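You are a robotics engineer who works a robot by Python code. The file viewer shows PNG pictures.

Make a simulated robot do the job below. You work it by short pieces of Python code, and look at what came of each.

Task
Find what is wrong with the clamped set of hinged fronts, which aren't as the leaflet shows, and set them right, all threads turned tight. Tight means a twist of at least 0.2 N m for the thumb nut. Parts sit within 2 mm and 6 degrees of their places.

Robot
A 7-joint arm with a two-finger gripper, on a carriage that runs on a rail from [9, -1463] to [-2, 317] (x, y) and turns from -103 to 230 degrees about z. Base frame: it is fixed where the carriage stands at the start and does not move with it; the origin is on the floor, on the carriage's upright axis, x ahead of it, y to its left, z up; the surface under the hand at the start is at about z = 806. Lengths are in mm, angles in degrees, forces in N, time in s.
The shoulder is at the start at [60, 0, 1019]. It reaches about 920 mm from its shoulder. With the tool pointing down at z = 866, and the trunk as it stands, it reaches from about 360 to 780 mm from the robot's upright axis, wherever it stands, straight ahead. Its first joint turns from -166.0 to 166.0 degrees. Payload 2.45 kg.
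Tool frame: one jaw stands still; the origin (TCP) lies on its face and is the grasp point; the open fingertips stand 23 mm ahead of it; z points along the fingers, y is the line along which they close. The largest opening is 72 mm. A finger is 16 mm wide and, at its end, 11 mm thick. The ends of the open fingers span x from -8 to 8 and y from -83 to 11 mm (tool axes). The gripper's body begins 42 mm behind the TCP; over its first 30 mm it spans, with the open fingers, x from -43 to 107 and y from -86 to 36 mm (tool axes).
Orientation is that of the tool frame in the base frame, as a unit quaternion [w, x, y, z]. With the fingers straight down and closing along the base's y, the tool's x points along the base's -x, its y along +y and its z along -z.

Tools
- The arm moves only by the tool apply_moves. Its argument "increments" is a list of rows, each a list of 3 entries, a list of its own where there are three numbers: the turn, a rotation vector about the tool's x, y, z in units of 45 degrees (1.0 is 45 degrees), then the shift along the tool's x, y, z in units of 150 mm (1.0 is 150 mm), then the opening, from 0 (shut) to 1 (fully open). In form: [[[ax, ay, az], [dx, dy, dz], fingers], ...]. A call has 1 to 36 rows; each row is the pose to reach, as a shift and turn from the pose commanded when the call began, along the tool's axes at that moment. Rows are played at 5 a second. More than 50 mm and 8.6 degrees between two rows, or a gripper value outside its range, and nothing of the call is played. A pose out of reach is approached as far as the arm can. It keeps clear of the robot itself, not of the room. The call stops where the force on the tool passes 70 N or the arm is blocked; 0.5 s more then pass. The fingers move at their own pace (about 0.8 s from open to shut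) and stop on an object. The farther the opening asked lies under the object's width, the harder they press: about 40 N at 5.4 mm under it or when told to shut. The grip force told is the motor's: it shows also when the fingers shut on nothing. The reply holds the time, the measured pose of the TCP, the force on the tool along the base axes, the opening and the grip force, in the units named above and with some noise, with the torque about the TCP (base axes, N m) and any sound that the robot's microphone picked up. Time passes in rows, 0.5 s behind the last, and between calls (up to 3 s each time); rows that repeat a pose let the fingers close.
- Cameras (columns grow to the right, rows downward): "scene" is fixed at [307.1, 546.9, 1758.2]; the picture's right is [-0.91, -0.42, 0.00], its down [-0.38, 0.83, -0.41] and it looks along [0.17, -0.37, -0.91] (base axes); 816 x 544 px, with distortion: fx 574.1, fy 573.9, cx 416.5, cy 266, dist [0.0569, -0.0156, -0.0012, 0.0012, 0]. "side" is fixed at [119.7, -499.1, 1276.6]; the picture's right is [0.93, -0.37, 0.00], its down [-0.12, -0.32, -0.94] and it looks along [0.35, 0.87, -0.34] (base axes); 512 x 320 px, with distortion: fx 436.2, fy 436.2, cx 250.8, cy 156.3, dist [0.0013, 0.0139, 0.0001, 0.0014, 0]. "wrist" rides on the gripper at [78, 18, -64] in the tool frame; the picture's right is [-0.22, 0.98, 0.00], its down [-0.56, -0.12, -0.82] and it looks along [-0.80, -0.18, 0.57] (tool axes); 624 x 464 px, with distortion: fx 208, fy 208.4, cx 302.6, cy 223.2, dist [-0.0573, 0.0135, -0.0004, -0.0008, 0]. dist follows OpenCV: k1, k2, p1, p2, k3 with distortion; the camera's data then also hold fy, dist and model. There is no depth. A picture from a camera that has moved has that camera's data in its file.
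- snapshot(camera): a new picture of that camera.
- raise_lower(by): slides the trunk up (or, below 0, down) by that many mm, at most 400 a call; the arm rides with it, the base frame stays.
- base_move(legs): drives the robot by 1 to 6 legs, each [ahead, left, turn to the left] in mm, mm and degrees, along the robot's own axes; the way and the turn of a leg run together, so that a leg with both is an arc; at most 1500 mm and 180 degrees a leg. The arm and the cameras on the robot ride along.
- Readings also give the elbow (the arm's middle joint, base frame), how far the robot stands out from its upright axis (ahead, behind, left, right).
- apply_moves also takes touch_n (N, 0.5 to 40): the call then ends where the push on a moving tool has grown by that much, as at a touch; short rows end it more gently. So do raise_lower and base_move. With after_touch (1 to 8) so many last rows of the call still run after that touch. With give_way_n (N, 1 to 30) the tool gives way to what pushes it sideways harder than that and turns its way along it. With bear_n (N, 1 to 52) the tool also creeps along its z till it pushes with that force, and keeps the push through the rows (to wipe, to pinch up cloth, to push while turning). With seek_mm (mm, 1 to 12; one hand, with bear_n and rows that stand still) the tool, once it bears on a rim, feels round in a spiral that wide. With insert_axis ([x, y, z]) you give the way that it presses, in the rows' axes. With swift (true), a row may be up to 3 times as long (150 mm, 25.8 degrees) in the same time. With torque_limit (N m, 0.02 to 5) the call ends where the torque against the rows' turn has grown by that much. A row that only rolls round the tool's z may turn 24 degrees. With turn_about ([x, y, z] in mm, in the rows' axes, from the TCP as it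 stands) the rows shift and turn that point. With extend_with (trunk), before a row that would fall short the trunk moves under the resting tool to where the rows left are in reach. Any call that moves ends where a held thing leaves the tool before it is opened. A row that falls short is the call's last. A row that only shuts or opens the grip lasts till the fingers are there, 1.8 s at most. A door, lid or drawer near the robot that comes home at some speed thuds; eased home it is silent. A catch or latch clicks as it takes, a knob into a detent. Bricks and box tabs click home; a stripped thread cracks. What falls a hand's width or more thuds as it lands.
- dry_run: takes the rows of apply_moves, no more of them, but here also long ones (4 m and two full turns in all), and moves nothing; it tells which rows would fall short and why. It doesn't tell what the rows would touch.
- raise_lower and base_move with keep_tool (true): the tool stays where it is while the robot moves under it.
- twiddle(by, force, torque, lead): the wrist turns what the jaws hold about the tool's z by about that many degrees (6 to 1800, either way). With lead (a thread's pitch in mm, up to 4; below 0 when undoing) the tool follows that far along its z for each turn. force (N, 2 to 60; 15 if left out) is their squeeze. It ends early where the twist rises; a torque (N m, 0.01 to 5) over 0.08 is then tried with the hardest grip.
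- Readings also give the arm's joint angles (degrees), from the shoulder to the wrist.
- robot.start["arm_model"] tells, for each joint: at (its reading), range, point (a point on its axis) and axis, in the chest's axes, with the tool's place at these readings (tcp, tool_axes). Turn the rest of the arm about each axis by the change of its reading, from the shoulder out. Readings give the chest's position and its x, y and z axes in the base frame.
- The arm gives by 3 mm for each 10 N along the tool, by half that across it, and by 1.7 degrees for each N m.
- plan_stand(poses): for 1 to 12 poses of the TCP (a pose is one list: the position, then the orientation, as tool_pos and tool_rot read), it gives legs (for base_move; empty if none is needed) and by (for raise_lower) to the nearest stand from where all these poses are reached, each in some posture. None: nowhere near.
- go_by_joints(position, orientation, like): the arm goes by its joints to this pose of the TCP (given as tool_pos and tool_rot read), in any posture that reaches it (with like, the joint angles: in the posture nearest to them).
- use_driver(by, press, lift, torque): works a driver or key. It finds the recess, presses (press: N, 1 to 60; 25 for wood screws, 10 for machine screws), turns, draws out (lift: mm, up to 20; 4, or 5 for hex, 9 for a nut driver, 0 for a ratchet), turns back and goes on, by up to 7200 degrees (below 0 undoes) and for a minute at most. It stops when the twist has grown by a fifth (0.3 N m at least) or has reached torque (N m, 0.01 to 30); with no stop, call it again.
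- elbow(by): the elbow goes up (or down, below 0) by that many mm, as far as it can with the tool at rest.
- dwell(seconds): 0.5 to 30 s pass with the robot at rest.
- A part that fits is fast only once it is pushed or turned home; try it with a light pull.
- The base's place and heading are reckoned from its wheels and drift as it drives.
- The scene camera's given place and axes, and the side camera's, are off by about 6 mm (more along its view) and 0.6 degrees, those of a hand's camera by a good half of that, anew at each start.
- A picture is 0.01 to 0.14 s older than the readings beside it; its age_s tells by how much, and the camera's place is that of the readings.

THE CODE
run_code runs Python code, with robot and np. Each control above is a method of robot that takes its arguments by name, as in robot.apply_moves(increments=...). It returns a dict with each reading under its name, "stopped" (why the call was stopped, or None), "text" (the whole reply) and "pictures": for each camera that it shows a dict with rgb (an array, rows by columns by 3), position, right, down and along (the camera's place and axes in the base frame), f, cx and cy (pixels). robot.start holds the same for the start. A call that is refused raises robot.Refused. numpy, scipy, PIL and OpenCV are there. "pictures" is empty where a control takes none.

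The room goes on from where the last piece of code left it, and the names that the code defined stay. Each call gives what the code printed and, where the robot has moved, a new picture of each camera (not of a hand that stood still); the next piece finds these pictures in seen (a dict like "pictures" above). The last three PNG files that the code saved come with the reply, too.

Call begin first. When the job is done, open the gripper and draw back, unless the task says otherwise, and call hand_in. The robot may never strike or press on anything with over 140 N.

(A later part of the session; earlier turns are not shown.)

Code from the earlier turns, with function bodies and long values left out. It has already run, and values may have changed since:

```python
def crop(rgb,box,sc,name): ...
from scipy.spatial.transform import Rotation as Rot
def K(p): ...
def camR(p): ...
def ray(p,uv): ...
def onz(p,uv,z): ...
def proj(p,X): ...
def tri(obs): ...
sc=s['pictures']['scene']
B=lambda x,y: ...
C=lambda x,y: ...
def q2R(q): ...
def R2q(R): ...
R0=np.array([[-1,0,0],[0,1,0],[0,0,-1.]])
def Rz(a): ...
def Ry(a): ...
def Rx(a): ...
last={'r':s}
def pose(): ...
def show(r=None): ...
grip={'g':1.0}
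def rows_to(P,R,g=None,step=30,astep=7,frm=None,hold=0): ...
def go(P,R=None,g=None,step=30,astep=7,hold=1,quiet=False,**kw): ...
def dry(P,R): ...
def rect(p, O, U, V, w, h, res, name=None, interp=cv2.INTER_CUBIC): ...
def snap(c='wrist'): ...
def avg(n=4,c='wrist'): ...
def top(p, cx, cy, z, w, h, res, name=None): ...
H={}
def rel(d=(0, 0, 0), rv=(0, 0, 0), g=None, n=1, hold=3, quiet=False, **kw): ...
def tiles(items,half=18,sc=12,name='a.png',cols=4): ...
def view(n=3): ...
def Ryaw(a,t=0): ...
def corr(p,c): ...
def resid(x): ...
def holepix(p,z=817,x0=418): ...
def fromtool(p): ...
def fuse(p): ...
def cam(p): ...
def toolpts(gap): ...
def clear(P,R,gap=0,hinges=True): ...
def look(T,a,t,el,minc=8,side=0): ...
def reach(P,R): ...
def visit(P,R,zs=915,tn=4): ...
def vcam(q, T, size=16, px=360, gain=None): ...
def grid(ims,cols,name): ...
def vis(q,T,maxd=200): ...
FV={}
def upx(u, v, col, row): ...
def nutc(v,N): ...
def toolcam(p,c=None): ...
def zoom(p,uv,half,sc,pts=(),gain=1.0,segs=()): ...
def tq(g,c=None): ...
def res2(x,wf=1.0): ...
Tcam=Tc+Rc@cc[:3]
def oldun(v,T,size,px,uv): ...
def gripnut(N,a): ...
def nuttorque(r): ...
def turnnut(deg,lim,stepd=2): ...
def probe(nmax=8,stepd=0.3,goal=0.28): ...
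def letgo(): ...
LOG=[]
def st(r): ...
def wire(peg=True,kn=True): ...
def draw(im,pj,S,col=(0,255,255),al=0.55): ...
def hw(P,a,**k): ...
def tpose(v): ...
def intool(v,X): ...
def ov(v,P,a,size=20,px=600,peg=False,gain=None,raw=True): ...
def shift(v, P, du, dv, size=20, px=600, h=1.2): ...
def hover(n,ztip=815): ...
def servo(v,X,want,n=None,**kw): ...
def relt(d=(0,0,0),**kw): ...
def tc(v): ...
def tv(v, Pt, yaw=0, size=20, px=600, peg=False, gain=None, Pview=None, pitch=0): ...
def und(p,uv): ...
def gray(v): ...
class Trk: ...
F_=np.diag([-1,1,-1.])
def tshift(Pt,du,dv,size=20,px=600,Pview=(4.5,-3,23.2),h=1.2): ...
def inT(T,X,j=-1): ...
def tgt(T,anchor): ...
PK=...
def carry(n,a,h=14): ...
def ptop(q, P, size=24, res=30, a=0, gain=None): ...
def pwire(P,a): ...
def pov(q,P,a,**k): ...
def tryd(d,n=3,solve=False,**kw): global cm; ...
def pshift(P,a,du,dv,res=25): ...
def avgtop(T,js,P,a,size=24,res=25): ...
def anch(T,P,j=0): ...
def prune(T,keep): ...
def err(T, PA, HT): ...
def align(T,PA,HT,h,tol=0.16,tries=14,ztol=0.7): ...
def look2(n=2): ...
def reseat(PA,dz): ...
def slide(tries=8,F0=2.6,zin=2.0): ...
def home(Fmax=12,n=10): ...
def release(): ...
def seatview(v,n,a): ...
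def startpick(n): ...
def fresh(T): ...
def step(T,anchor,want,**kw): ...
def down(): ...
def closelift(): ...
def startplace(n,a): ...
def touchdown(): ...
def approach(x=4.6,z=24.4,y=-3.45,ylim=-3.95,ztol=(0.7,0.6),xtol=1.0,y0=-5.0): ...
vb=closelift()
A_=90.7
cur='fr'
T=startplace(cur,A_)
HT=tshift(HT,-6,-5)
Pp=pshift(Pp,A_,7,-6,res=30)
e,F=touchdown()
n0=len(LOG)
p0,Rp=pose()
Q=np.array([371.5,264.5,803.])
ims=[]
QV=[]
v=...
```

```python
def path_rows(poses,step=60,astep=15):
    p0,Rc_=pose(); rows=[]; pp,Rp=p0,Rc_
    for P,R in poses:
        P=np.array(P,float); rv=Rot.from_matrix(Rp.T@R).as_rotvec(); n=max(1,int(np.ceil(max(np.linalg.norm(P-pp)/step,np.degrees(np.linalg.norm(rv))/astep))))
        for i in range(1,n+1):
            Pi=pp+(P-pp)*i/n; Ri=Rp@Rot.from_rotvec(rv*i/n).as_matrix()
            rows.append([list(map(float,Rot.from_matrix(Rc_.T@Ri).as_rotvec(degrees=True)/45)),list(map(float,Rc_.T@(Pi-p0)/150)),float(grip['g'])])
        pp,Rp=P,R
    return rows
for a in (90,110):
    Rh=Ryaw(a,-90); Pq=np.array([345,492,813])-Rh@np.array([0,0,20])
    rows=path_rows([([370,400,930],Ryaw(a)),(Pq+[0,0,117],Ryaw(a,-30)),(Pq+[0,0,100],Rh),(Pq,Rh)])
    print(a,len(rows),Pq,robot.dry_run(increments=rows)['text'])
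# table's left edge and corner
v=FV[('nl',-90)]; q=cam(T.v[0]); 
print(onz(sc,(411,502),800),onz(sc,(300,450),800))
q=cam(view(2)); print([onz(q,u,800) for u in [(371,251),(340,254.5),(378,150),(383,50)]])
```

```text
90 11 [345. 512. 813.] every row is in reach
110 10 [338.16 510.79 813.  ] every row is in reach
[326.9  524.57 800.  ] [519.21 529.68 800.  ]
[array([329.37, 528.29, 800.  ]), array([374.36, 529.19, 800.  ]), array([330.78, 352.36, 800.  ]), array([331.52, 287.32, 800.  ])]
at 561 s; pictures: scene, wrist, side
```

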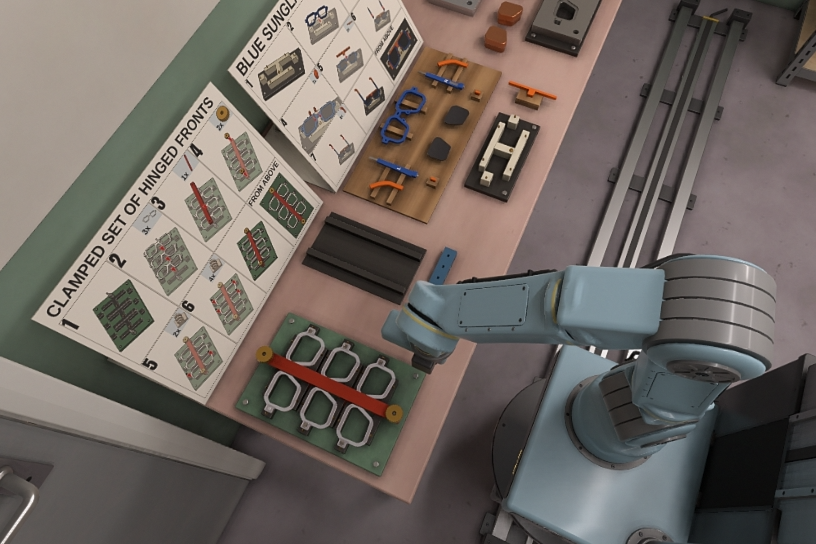

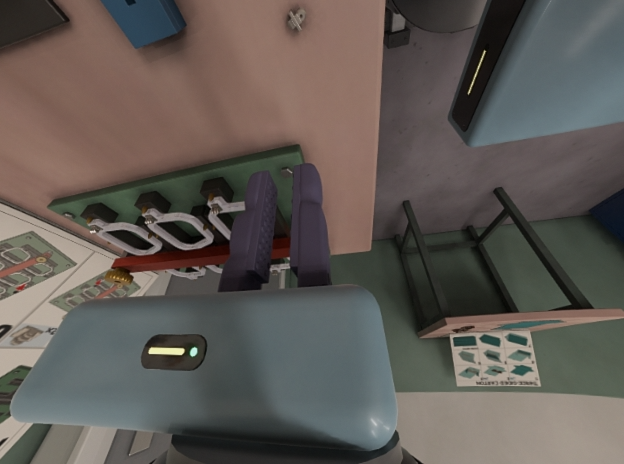

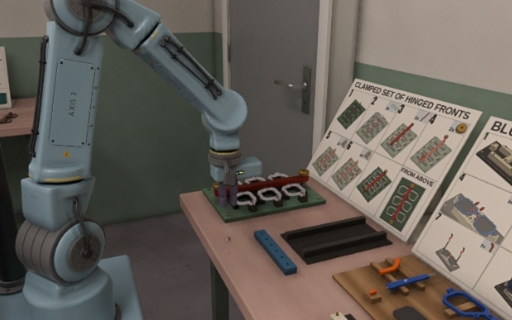

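```python
RL=np.array([[0,0,-1],[1,0,0],[0,-1,0.]])
def tvl(v,Pt,yaw=0,size=24,px=600,gain=None,Pview=None):
    q=toolcam(v); q['position']=F_@q['position']
    for k in ('right','down','along'): q[k]=F_@q[k]
    im,pj,un,el,az=vcam(q,F_@np.array(Pview if Pview is not None else Pt,float),size=size,px=px,gain=gain)
    return [im,draw(im,pj,wire(peg=True)@(Rz(yaw)@RL).T+F_@np.array(Pt,float))]
a=23.3; R=Ryaw(a); Q=np.array([373.65,264.65,802.95])+0.6*Rz(a)@np.array([1,0,0])
go([380,290,880],Ryaw(60),g=16/72,quiet=True)
Tt=np.array([Q[0],Q[1],838])-R@np.array([-7.1,-7.5,0])
go(Tt+[0,0,40],R,quiet=True); go(Tt+[0,0,10],R,step=15,hold=3,quiet=True); v1=view(3)
relt([5,5,3],n=3,quiet=True); v2=view(3)
go(Tt,R,step=3,hold=3); v=view(5)
T=Trk(v); T.add(v1); T.add(v2); T.add(view(2)); print(T.errs)
Pt=inT(T,Q,0); print(Pt); PV=Pt.copy()
grid(tvl(T.v[0],Pt),2,'a.png')
```

```text
t 568.1 pos [364.7, 268.6, 837.3] z [ 0.    0.01 -1.  ] yaw 23.4 F [-0.6, -0.2, -0.1] T [0.0, 0.02, 0.01] gap 15.7 gf 0.2 stop None
[0.16 0.17 0.01]
[-6.46 -7.88 34.83]
at 568 s; pictures: scene, wrist, side, a.png
```

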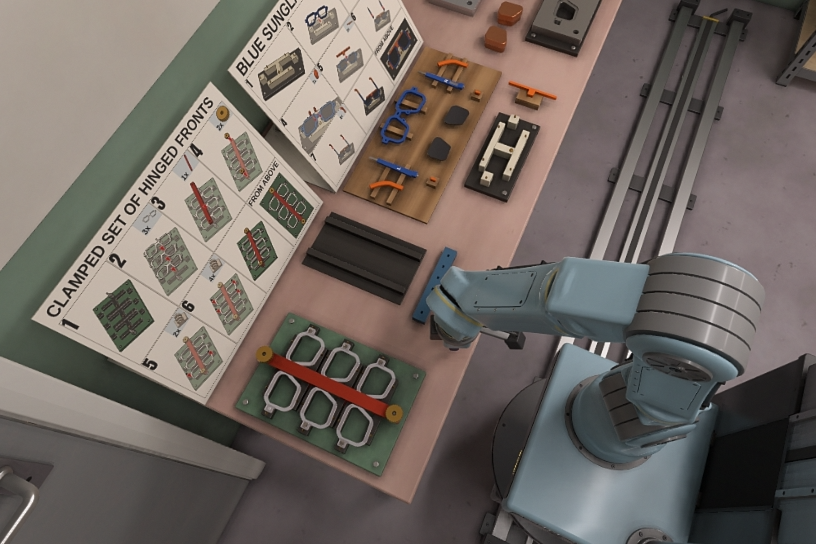

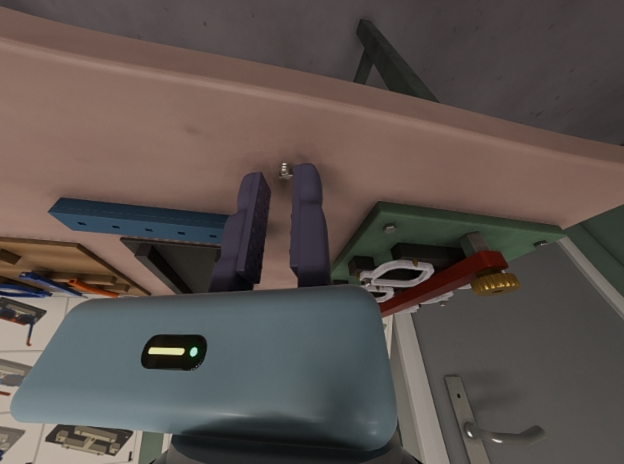

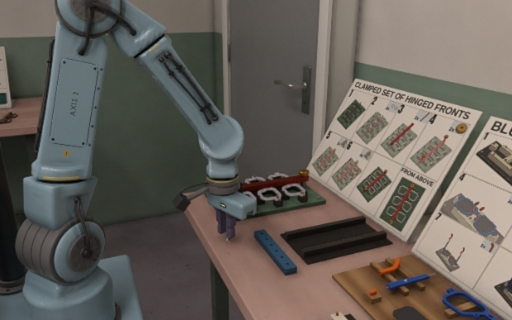

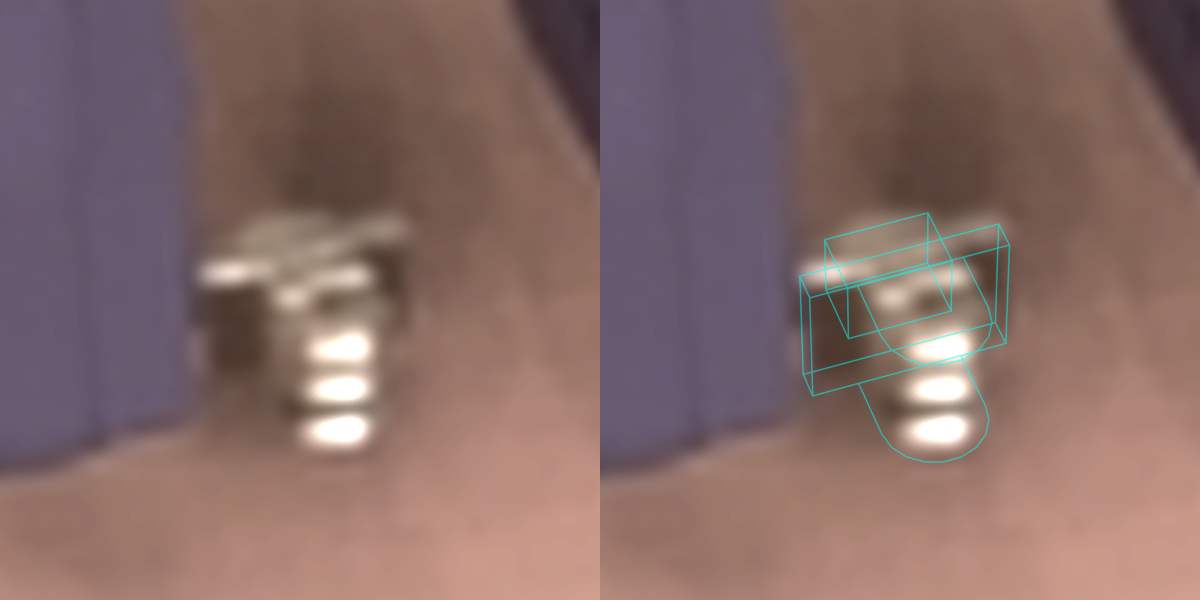

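```python
Pt=tshift(Pt,-3,-16,size=24,Pview=PV,h=3); anchor=(0,Pt); print(Pt)
now=step(T,anchor,[-7.1,-7.8,29])
assert -10.3<now[1]<-5.6,now
r=rel([0,0,-11],n=14,hold=0,touch_n=2); r=rel([0,0,-0.9],hold=4)
T.add(view(5)); now=inT(T,tgt(T,anchor)); print('touch',T.tool()[0],now)
Pt=Tcam+(now-Tcam)*(20.05-Tcam[2])/(now[2]-Tcam[2]); print(Pt); PV=Pt.copy()
grid(tvl(T.v[-1],Pt),2,'a.png')
```

```text
[-7.31 -8.06 34.83]
cmd [-0.21 -0.26  5.83] -> now [-7.25 -7.96 28.29] F [-0.4, 0.5, -0.1]
t 572.4 pos [366.1, 267.9, 823.0] z [ 0.    0.01 -1.  ] yaw 23.4 F [0.9, -0.4, 0.7] T [-0.01, 0.0, 0.01] gap 15.7 gf 0.0 stop stopped in row 12: the force on the tool changed by as much as was asked; the commanded pose now lies on the row's line, as far along as the tool got
t 573.4 pos [366.0, 268.1, 822.9] z [ 0.    0.01 -1.  ] yaw 23.5 F [0.6, -0.3, 3.5] T [-0.1, 0.04, 0.01] gap 15.7 gf 1.0 stop None
touch [365.5  268.68 823.66] [-7.17 -7.27 21.07]
[-6.15 -6.92 20.05]
at 573 s; pictures: scene, wrist, side, a.png
```

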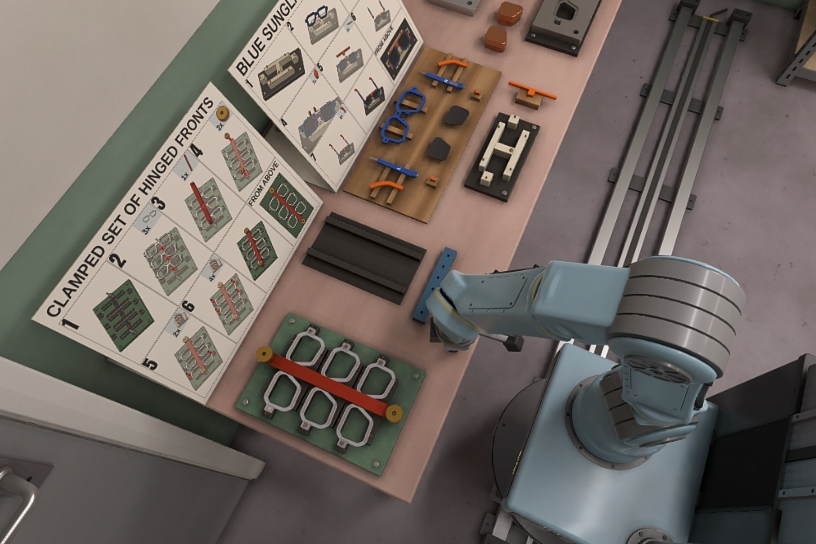

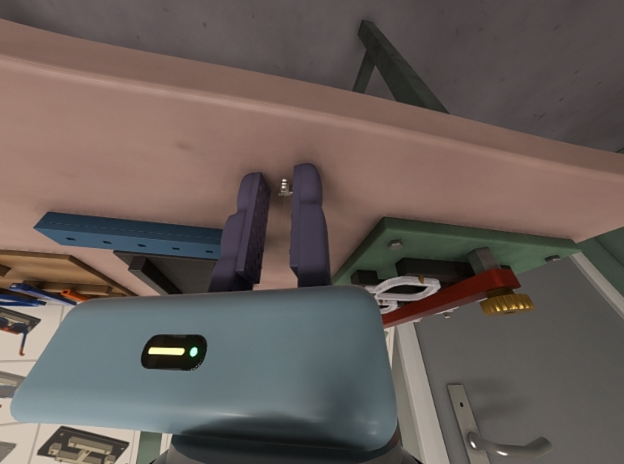

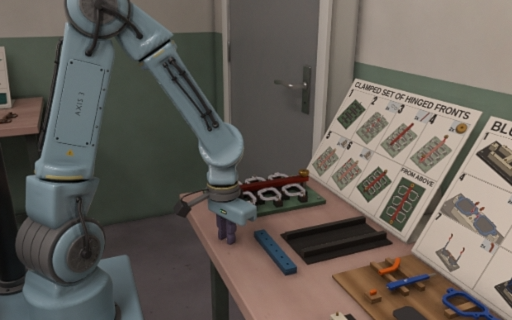

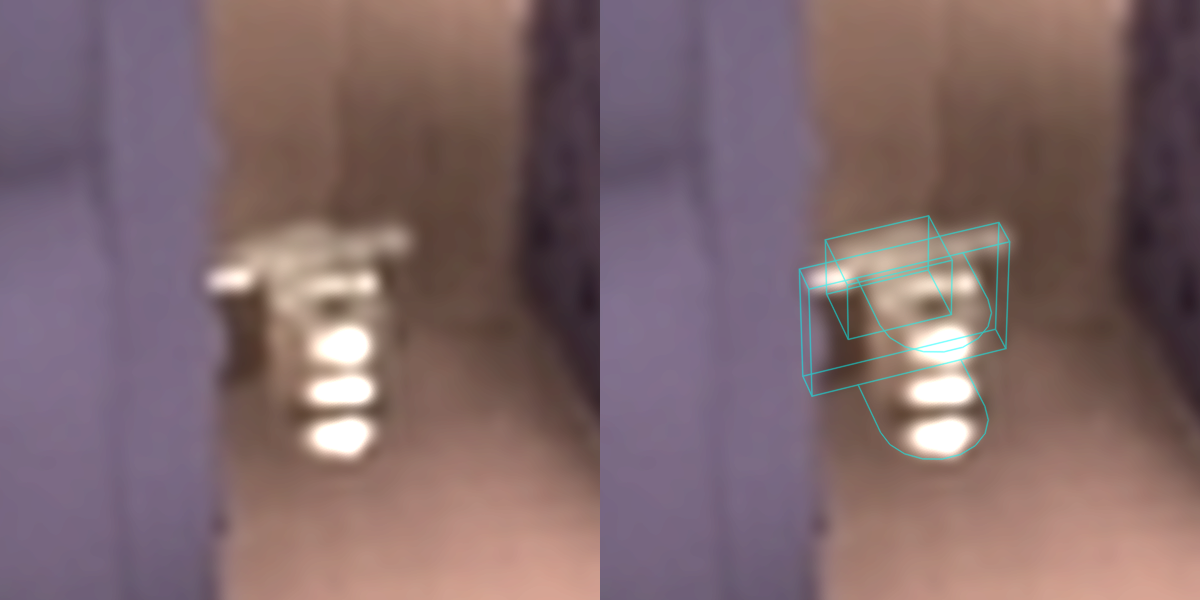

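```python
Pt=tshift(Pt,0,-2,size=24,Pview=PV,h=3); anchor=(len(T.v)-1,Pt)
now=approach(x=-6.7,z=20.9,y=-4.65,ylim=-4.8,ztol=(0.75,0.9),xtol=0.6,y0=-6.0)
grid(tvl(T.v[-1],now),2,'a.png')
```

```text
cmd [ 0.44 -0.96 -1.45] now [-6.21 -6.96 21.15]
cmd [ 0.49 -2.31  0.25] now [-6.65 -4.   21.19]
at 576 s; pictures: scene, wrist, side, a.png
```

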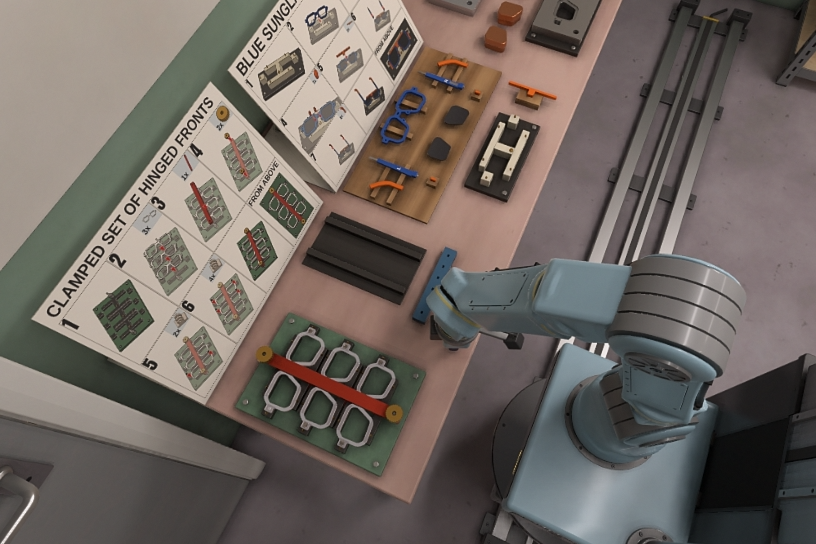

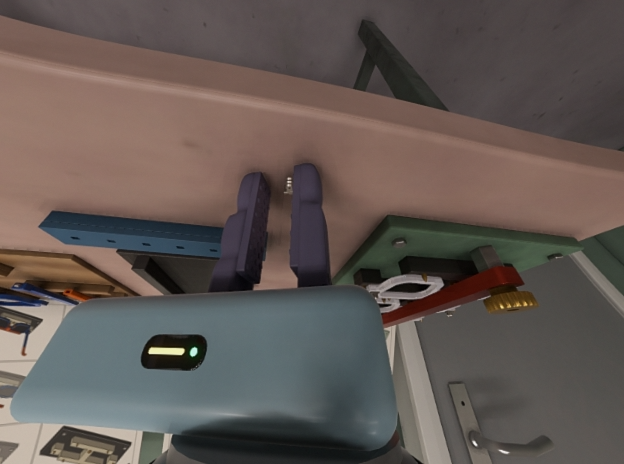

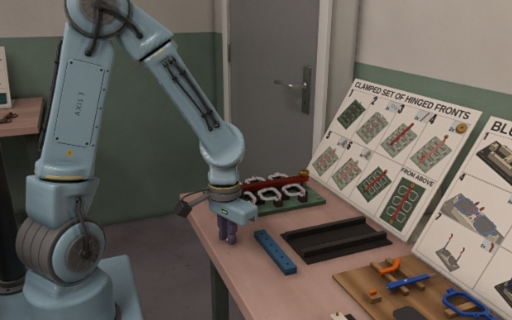

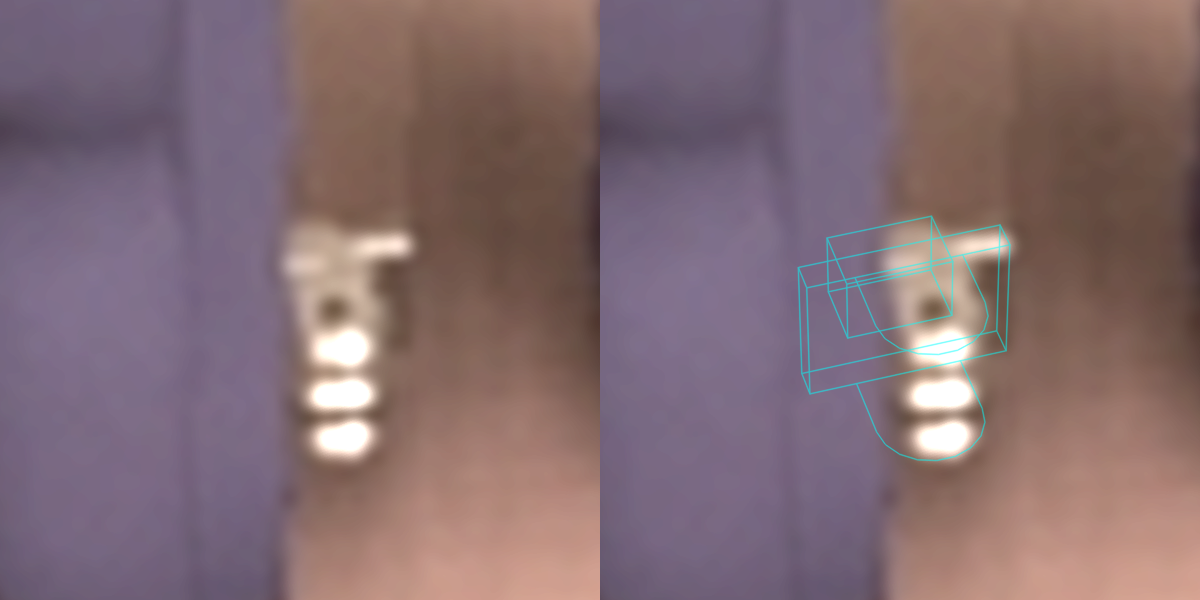

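```python
HL=now.copy()
rel(g=5.0/72,hold=5); va=view(4)
rel([0,0,12],n=6); vb=view(4)
grid(tvl(va,HL)+tvl(vb,HL),2,'a.png')
```

```text
t 577.8 pos [366.1, 265.8, 824.1] z [ 0.    0.01 -1.  ] yaw 23.4 F [0.0, 0.1, -0.1] T [0.01, 0.01, -0.01] gap 8.4 gf 31.8 stop None
t 579.7 pos [365.5, 265.5, 835.2] z [ 0.    0.01 -1.  ] yaw 23.4 F [-0.2, -0.4, -0.2] T [-0.01, -0.04, -0.04] gap 8.4 gf 31.6 stop None
at 580 s; pictures: scene, wrist, side, a.png
```

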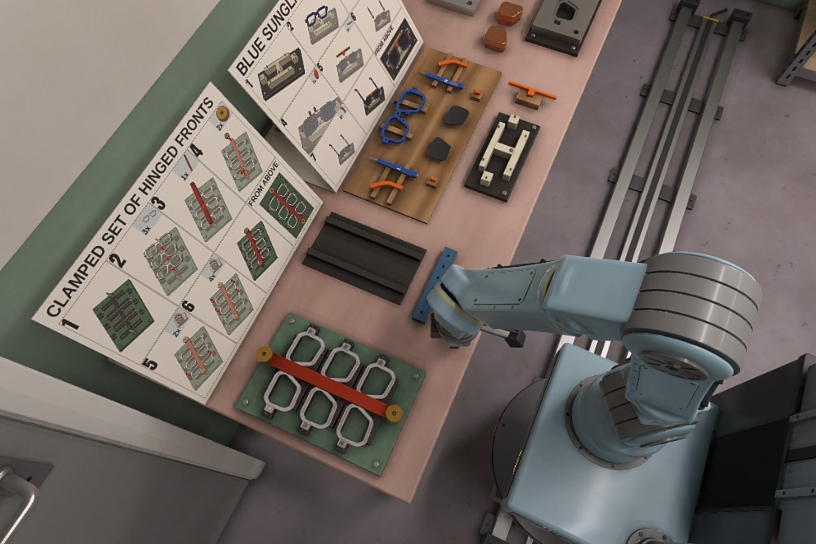

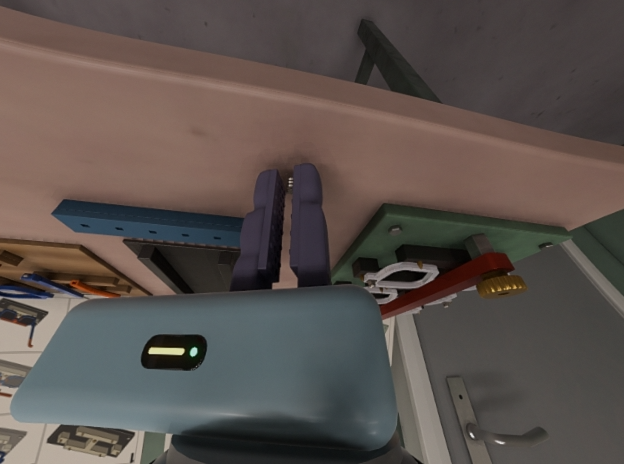

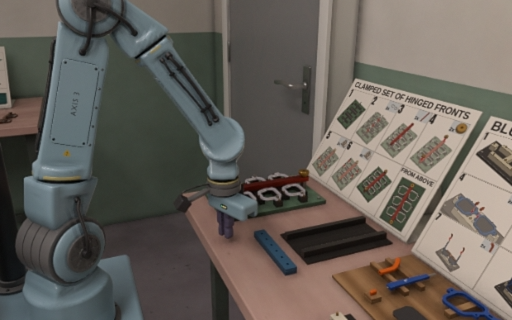

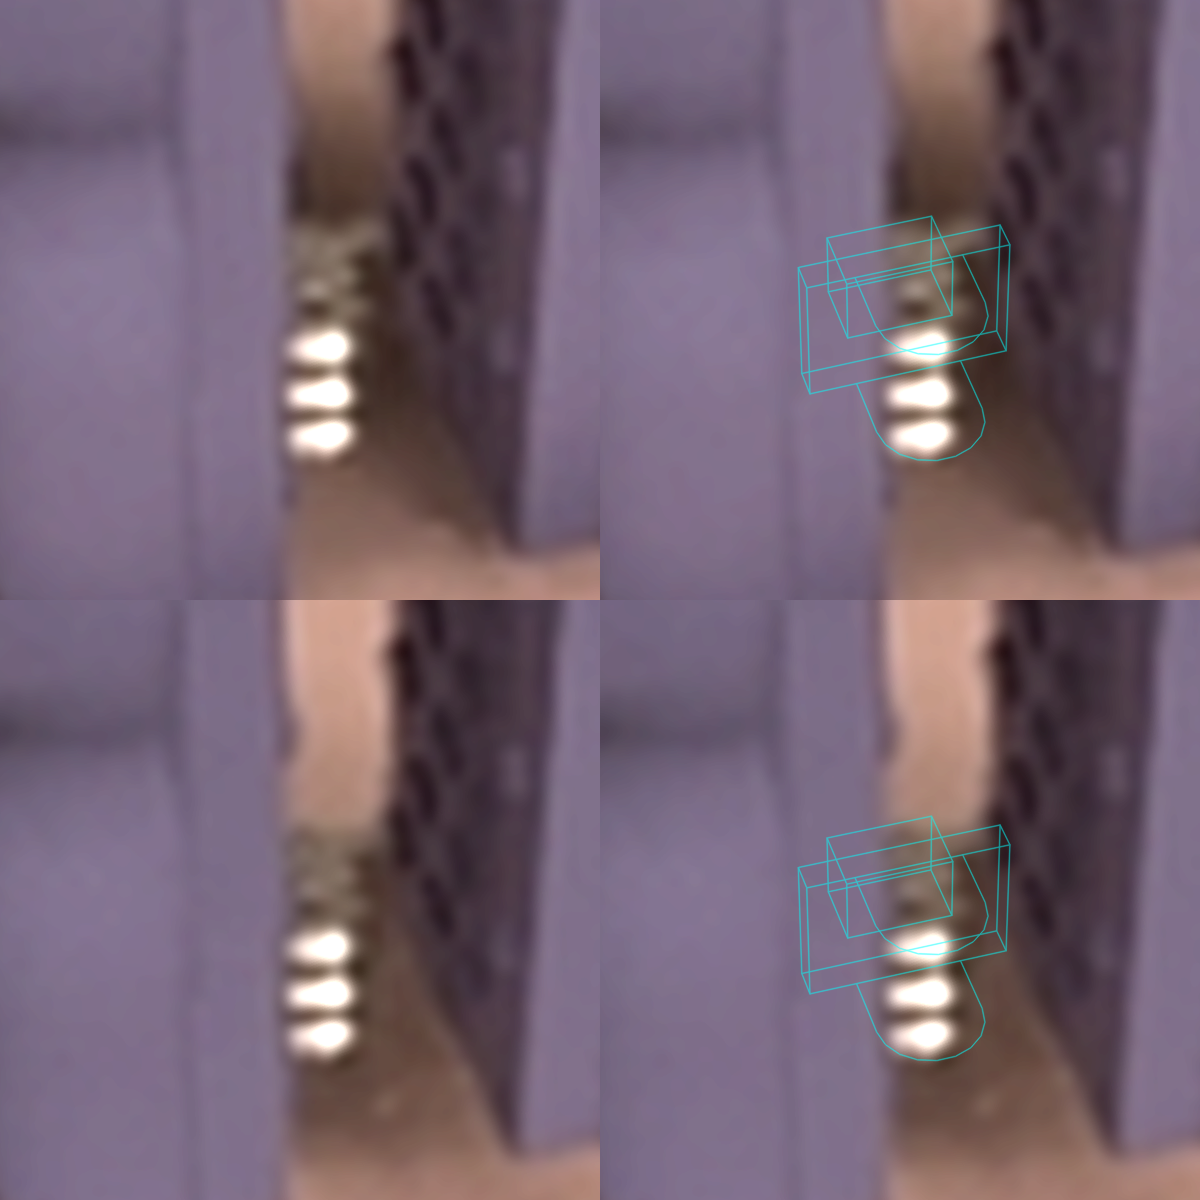

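```python
Rh=Ryaw(90,-90)
go([365,268,925],pose()[1],step=15,quiet=True)
go([357,470,925],Ryaw(90),step=20,astep=5)
print(reach([355,518,900],Rh))
r=go([356,495,920],Ryaw(90,-45),step=15,astep=4); print(r['joint angles'],r['elbow'])
r=go([355,518,890],Rh,step=15,astep=4,hold=3); print(r['joint angles'],r['elbow'])
print(reach([355,518,808],Rh))
```

```text
t 584.7 pos [356.5, 471.5, 925.6] z [-0. -0. -1.] yaw 89.9 F [-0.4, 0.1, -0.4] T [-0.03, -0.02, 0.0] gap 8.4 gf 31.7 stop None
every row is in reach
t 587.6 pos [357.0, 494.4, 920.5] z [ 0.   -0.7  -0.71] yaw 90.2 F [0.4, -0.7, -0.3] T [-0.01, -0.04, 0.01] gap 8.4 gf 31.9 stop None
[-68.0, 25.9, -22.0, 104.7, -52.7, 102.8, -68.8] [151.4, 435.2, 1221.0]
t 590.7 pos [355.1, 517.8, 889.0] z [-0.01 -1.    0.01] yaw 89.5 F [0.0, 0.2, 0.2] T [0.01, -0.02, 0.04] gap 8.4 gf 32.3 stop None
[-79.2, 51.1, -34.3, 97.8, -83.9, 137.3, -92.9] [142.5, 576.1, 1102.7]
every row is in reach
at 591 s; pictures: scene, wrist, side
```

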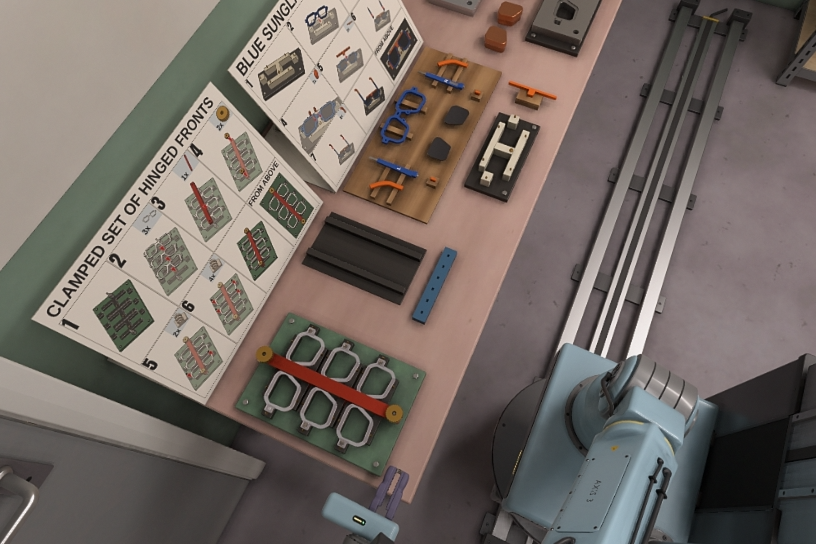

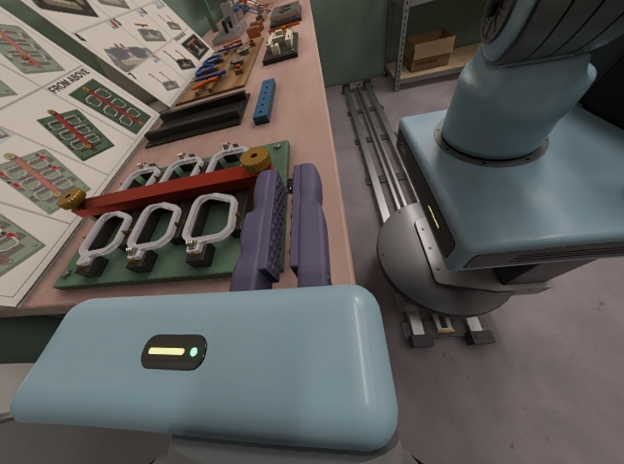

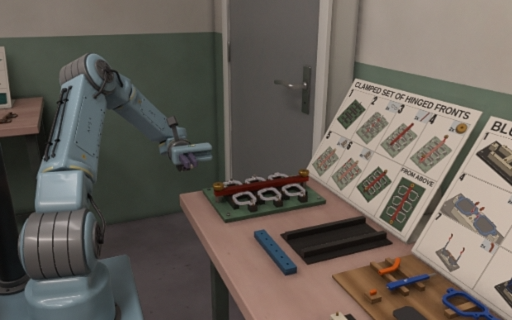

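```python
Rh=Ryaw(90,-88)
go([355,518,880],Rh,hold=2,quiet=True)
r=go([355,518,825],Rh,step=5,hold=3,touch_n=4); print(r['joint angles'],r['elbow'])
v=view(4); q=cam(v)
grid(tvl(v,HL+[0,0.6,0],gain=2),2,'a.png')
crop(snap('scene')['rgb'],(330,430,470,544),7,'b.png')
```

```text
t 594.4 pos [355.5, 518.1, 825.7] z [ 0.01 -1.   -0.04] yaw 90.3 F [0.9, 0.2, 0.4] T [0.03, -0.01, -0.01] gap 8.4 gf 31.5 stop None
[-74.9, 55.2, -27.1, 97.7, -75.7, 129.4, -80.5] [168.4, 581.6, 1074.2]
at 594 s; pictures: scene, wrist, side, a.png, b.png
```

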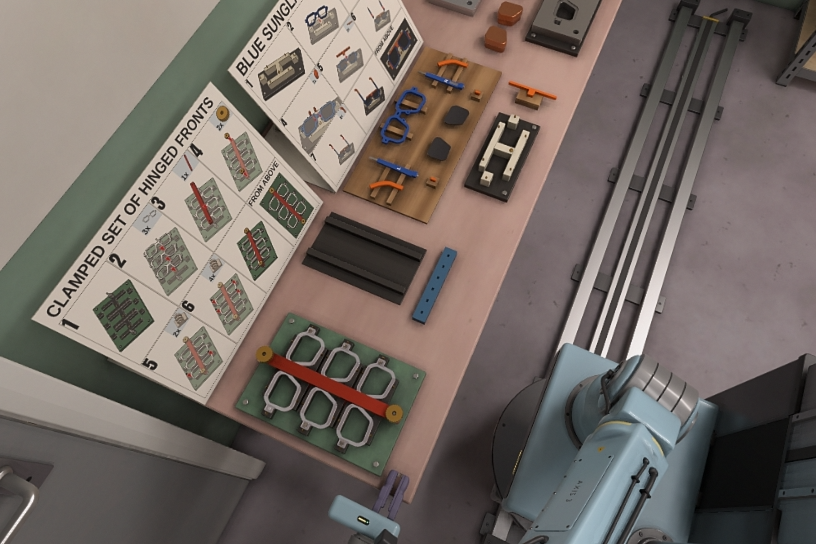

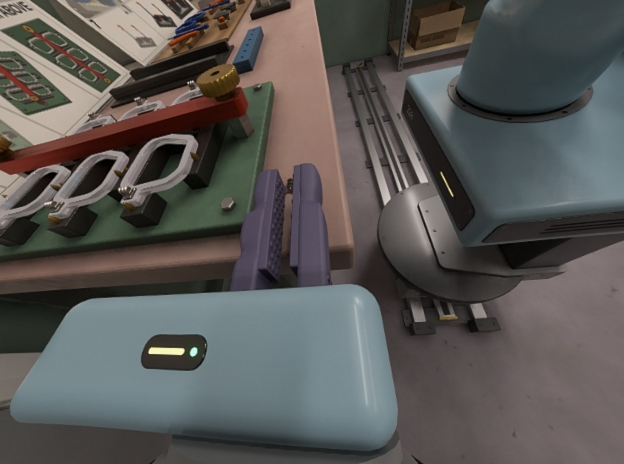

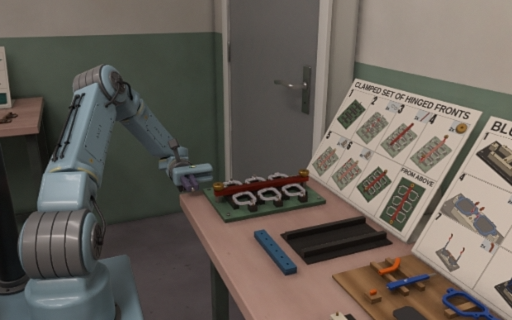

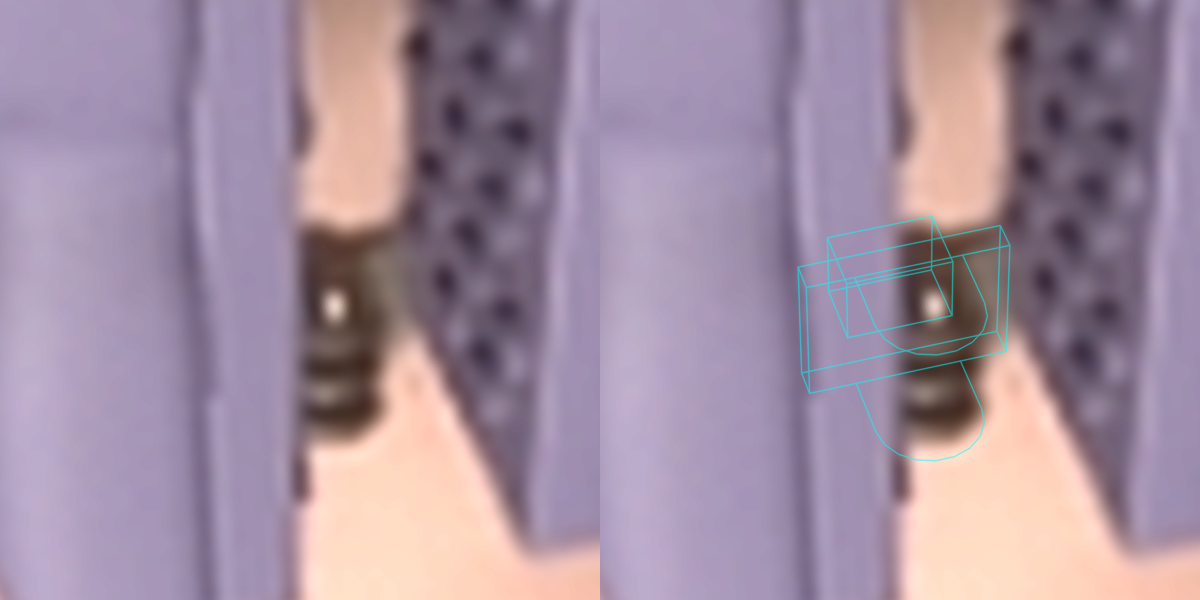

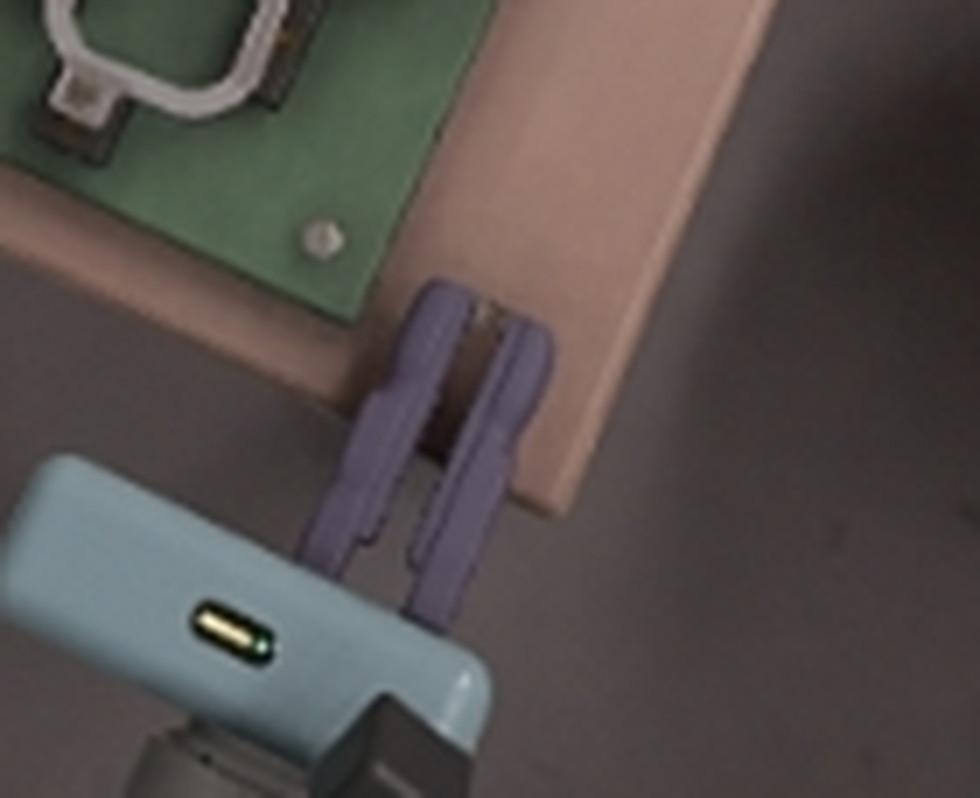

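```python
T=Trk(view(4))
rel([0,0,-9],n=6,hold=2); T.add(view(3))
r=rel([0,0,-8],n=24,hold=0,touch_n=1.5); T.add(view(3)); print(T.tool()[0])
r=st(robot.dwell(seconds=0.6)); print(r['mean force'])
for i in range(4):
    if r['mean force'][2]>0.9: break
    r=rel([0,0,-0.35],hold=4); T.add(view(2)); print(T.tool()[0],r['mean force'])
va=view(4)
grid(tvl(va,HL+[0,0.6,0],gain=2),2,'a.png')
```

```text
t 596.1 pos [355.5, 518.5, 816.1] z [ 0.01 -1.   -0.04] yaw 90.4 F [-0.8, 0.4, -0.3] T [0.01, -0.01, 0.01] gap 8.4 gf 32.2 stop None
t 599.7 pos [354.6, 517.8, 811.7] z [ 0.   -1.   -0.04] yaw 90.2 F [0.6, -0.3, 0.9] T [-0.04, 0.01, 0.01] gap 8.4 gf 31.7 stop stopped in row 16: the force on the tool changed by as much as was asked; the commanded pose now lies on the row's line, as far along as the tool got
[354.81 518.83 810.92]
[-0.03, -0.45, 1.48]
at 600 s; pictures: scene, wrist, side, a.png
```

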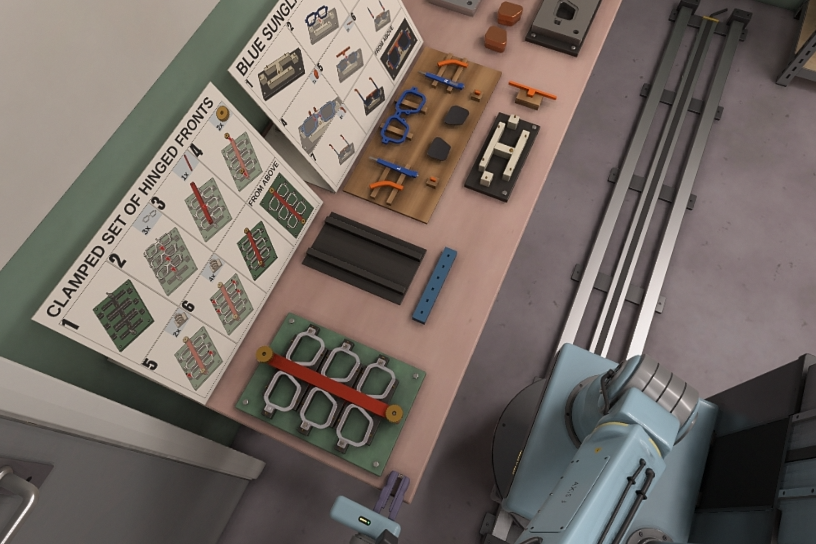

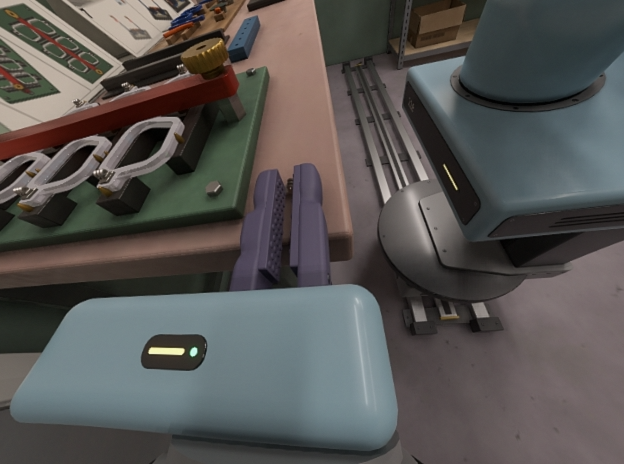

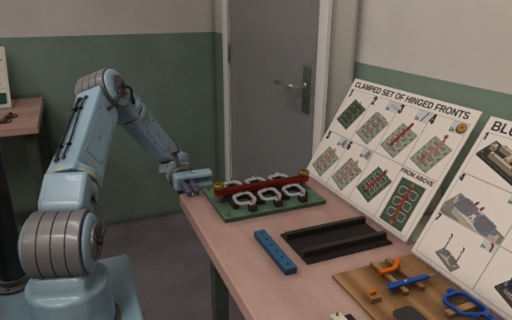

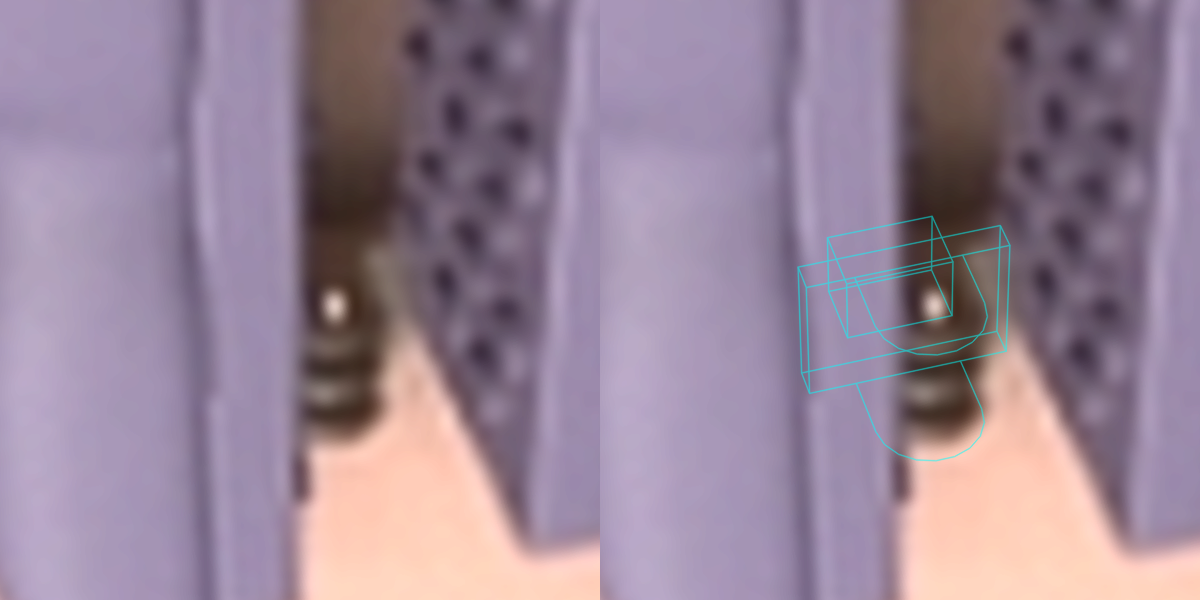

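```python
r=rel(g=8.15/72,hold=5); va=view(3)
r=rel(g=14/72,hold=5); vb=view(4)
grid(tvl(va,HL+[0,0.3,0],gain=2)+tvl(vb,HL+[0,0,0],gain=2),2,'a.png')
crop(avg(3,'scene')['rgb'],(360,450,440,520),10,'b.png')
```

```text
t 601.7 pos [354.6, 517.8, 811.7] z [ 0.01 -1.   -0.04] yaw 90.4 F [-0.1, -0.5, -0.1] T [-0.02, 0.0, 0.0] gap 8.4 gf 0.1 stop None
t 603.3 pos [354.6, 517.8, 811.7] z [ 0.   -1.   -0.04] yaw 90.2 F [-0.7, 0.1, 0.9] T [0.02, 0.01, -0.01] gap 13.5 gf 0.0 stop None
at 603 s; pictures: scene, wrist, side, a.png, b.png
```

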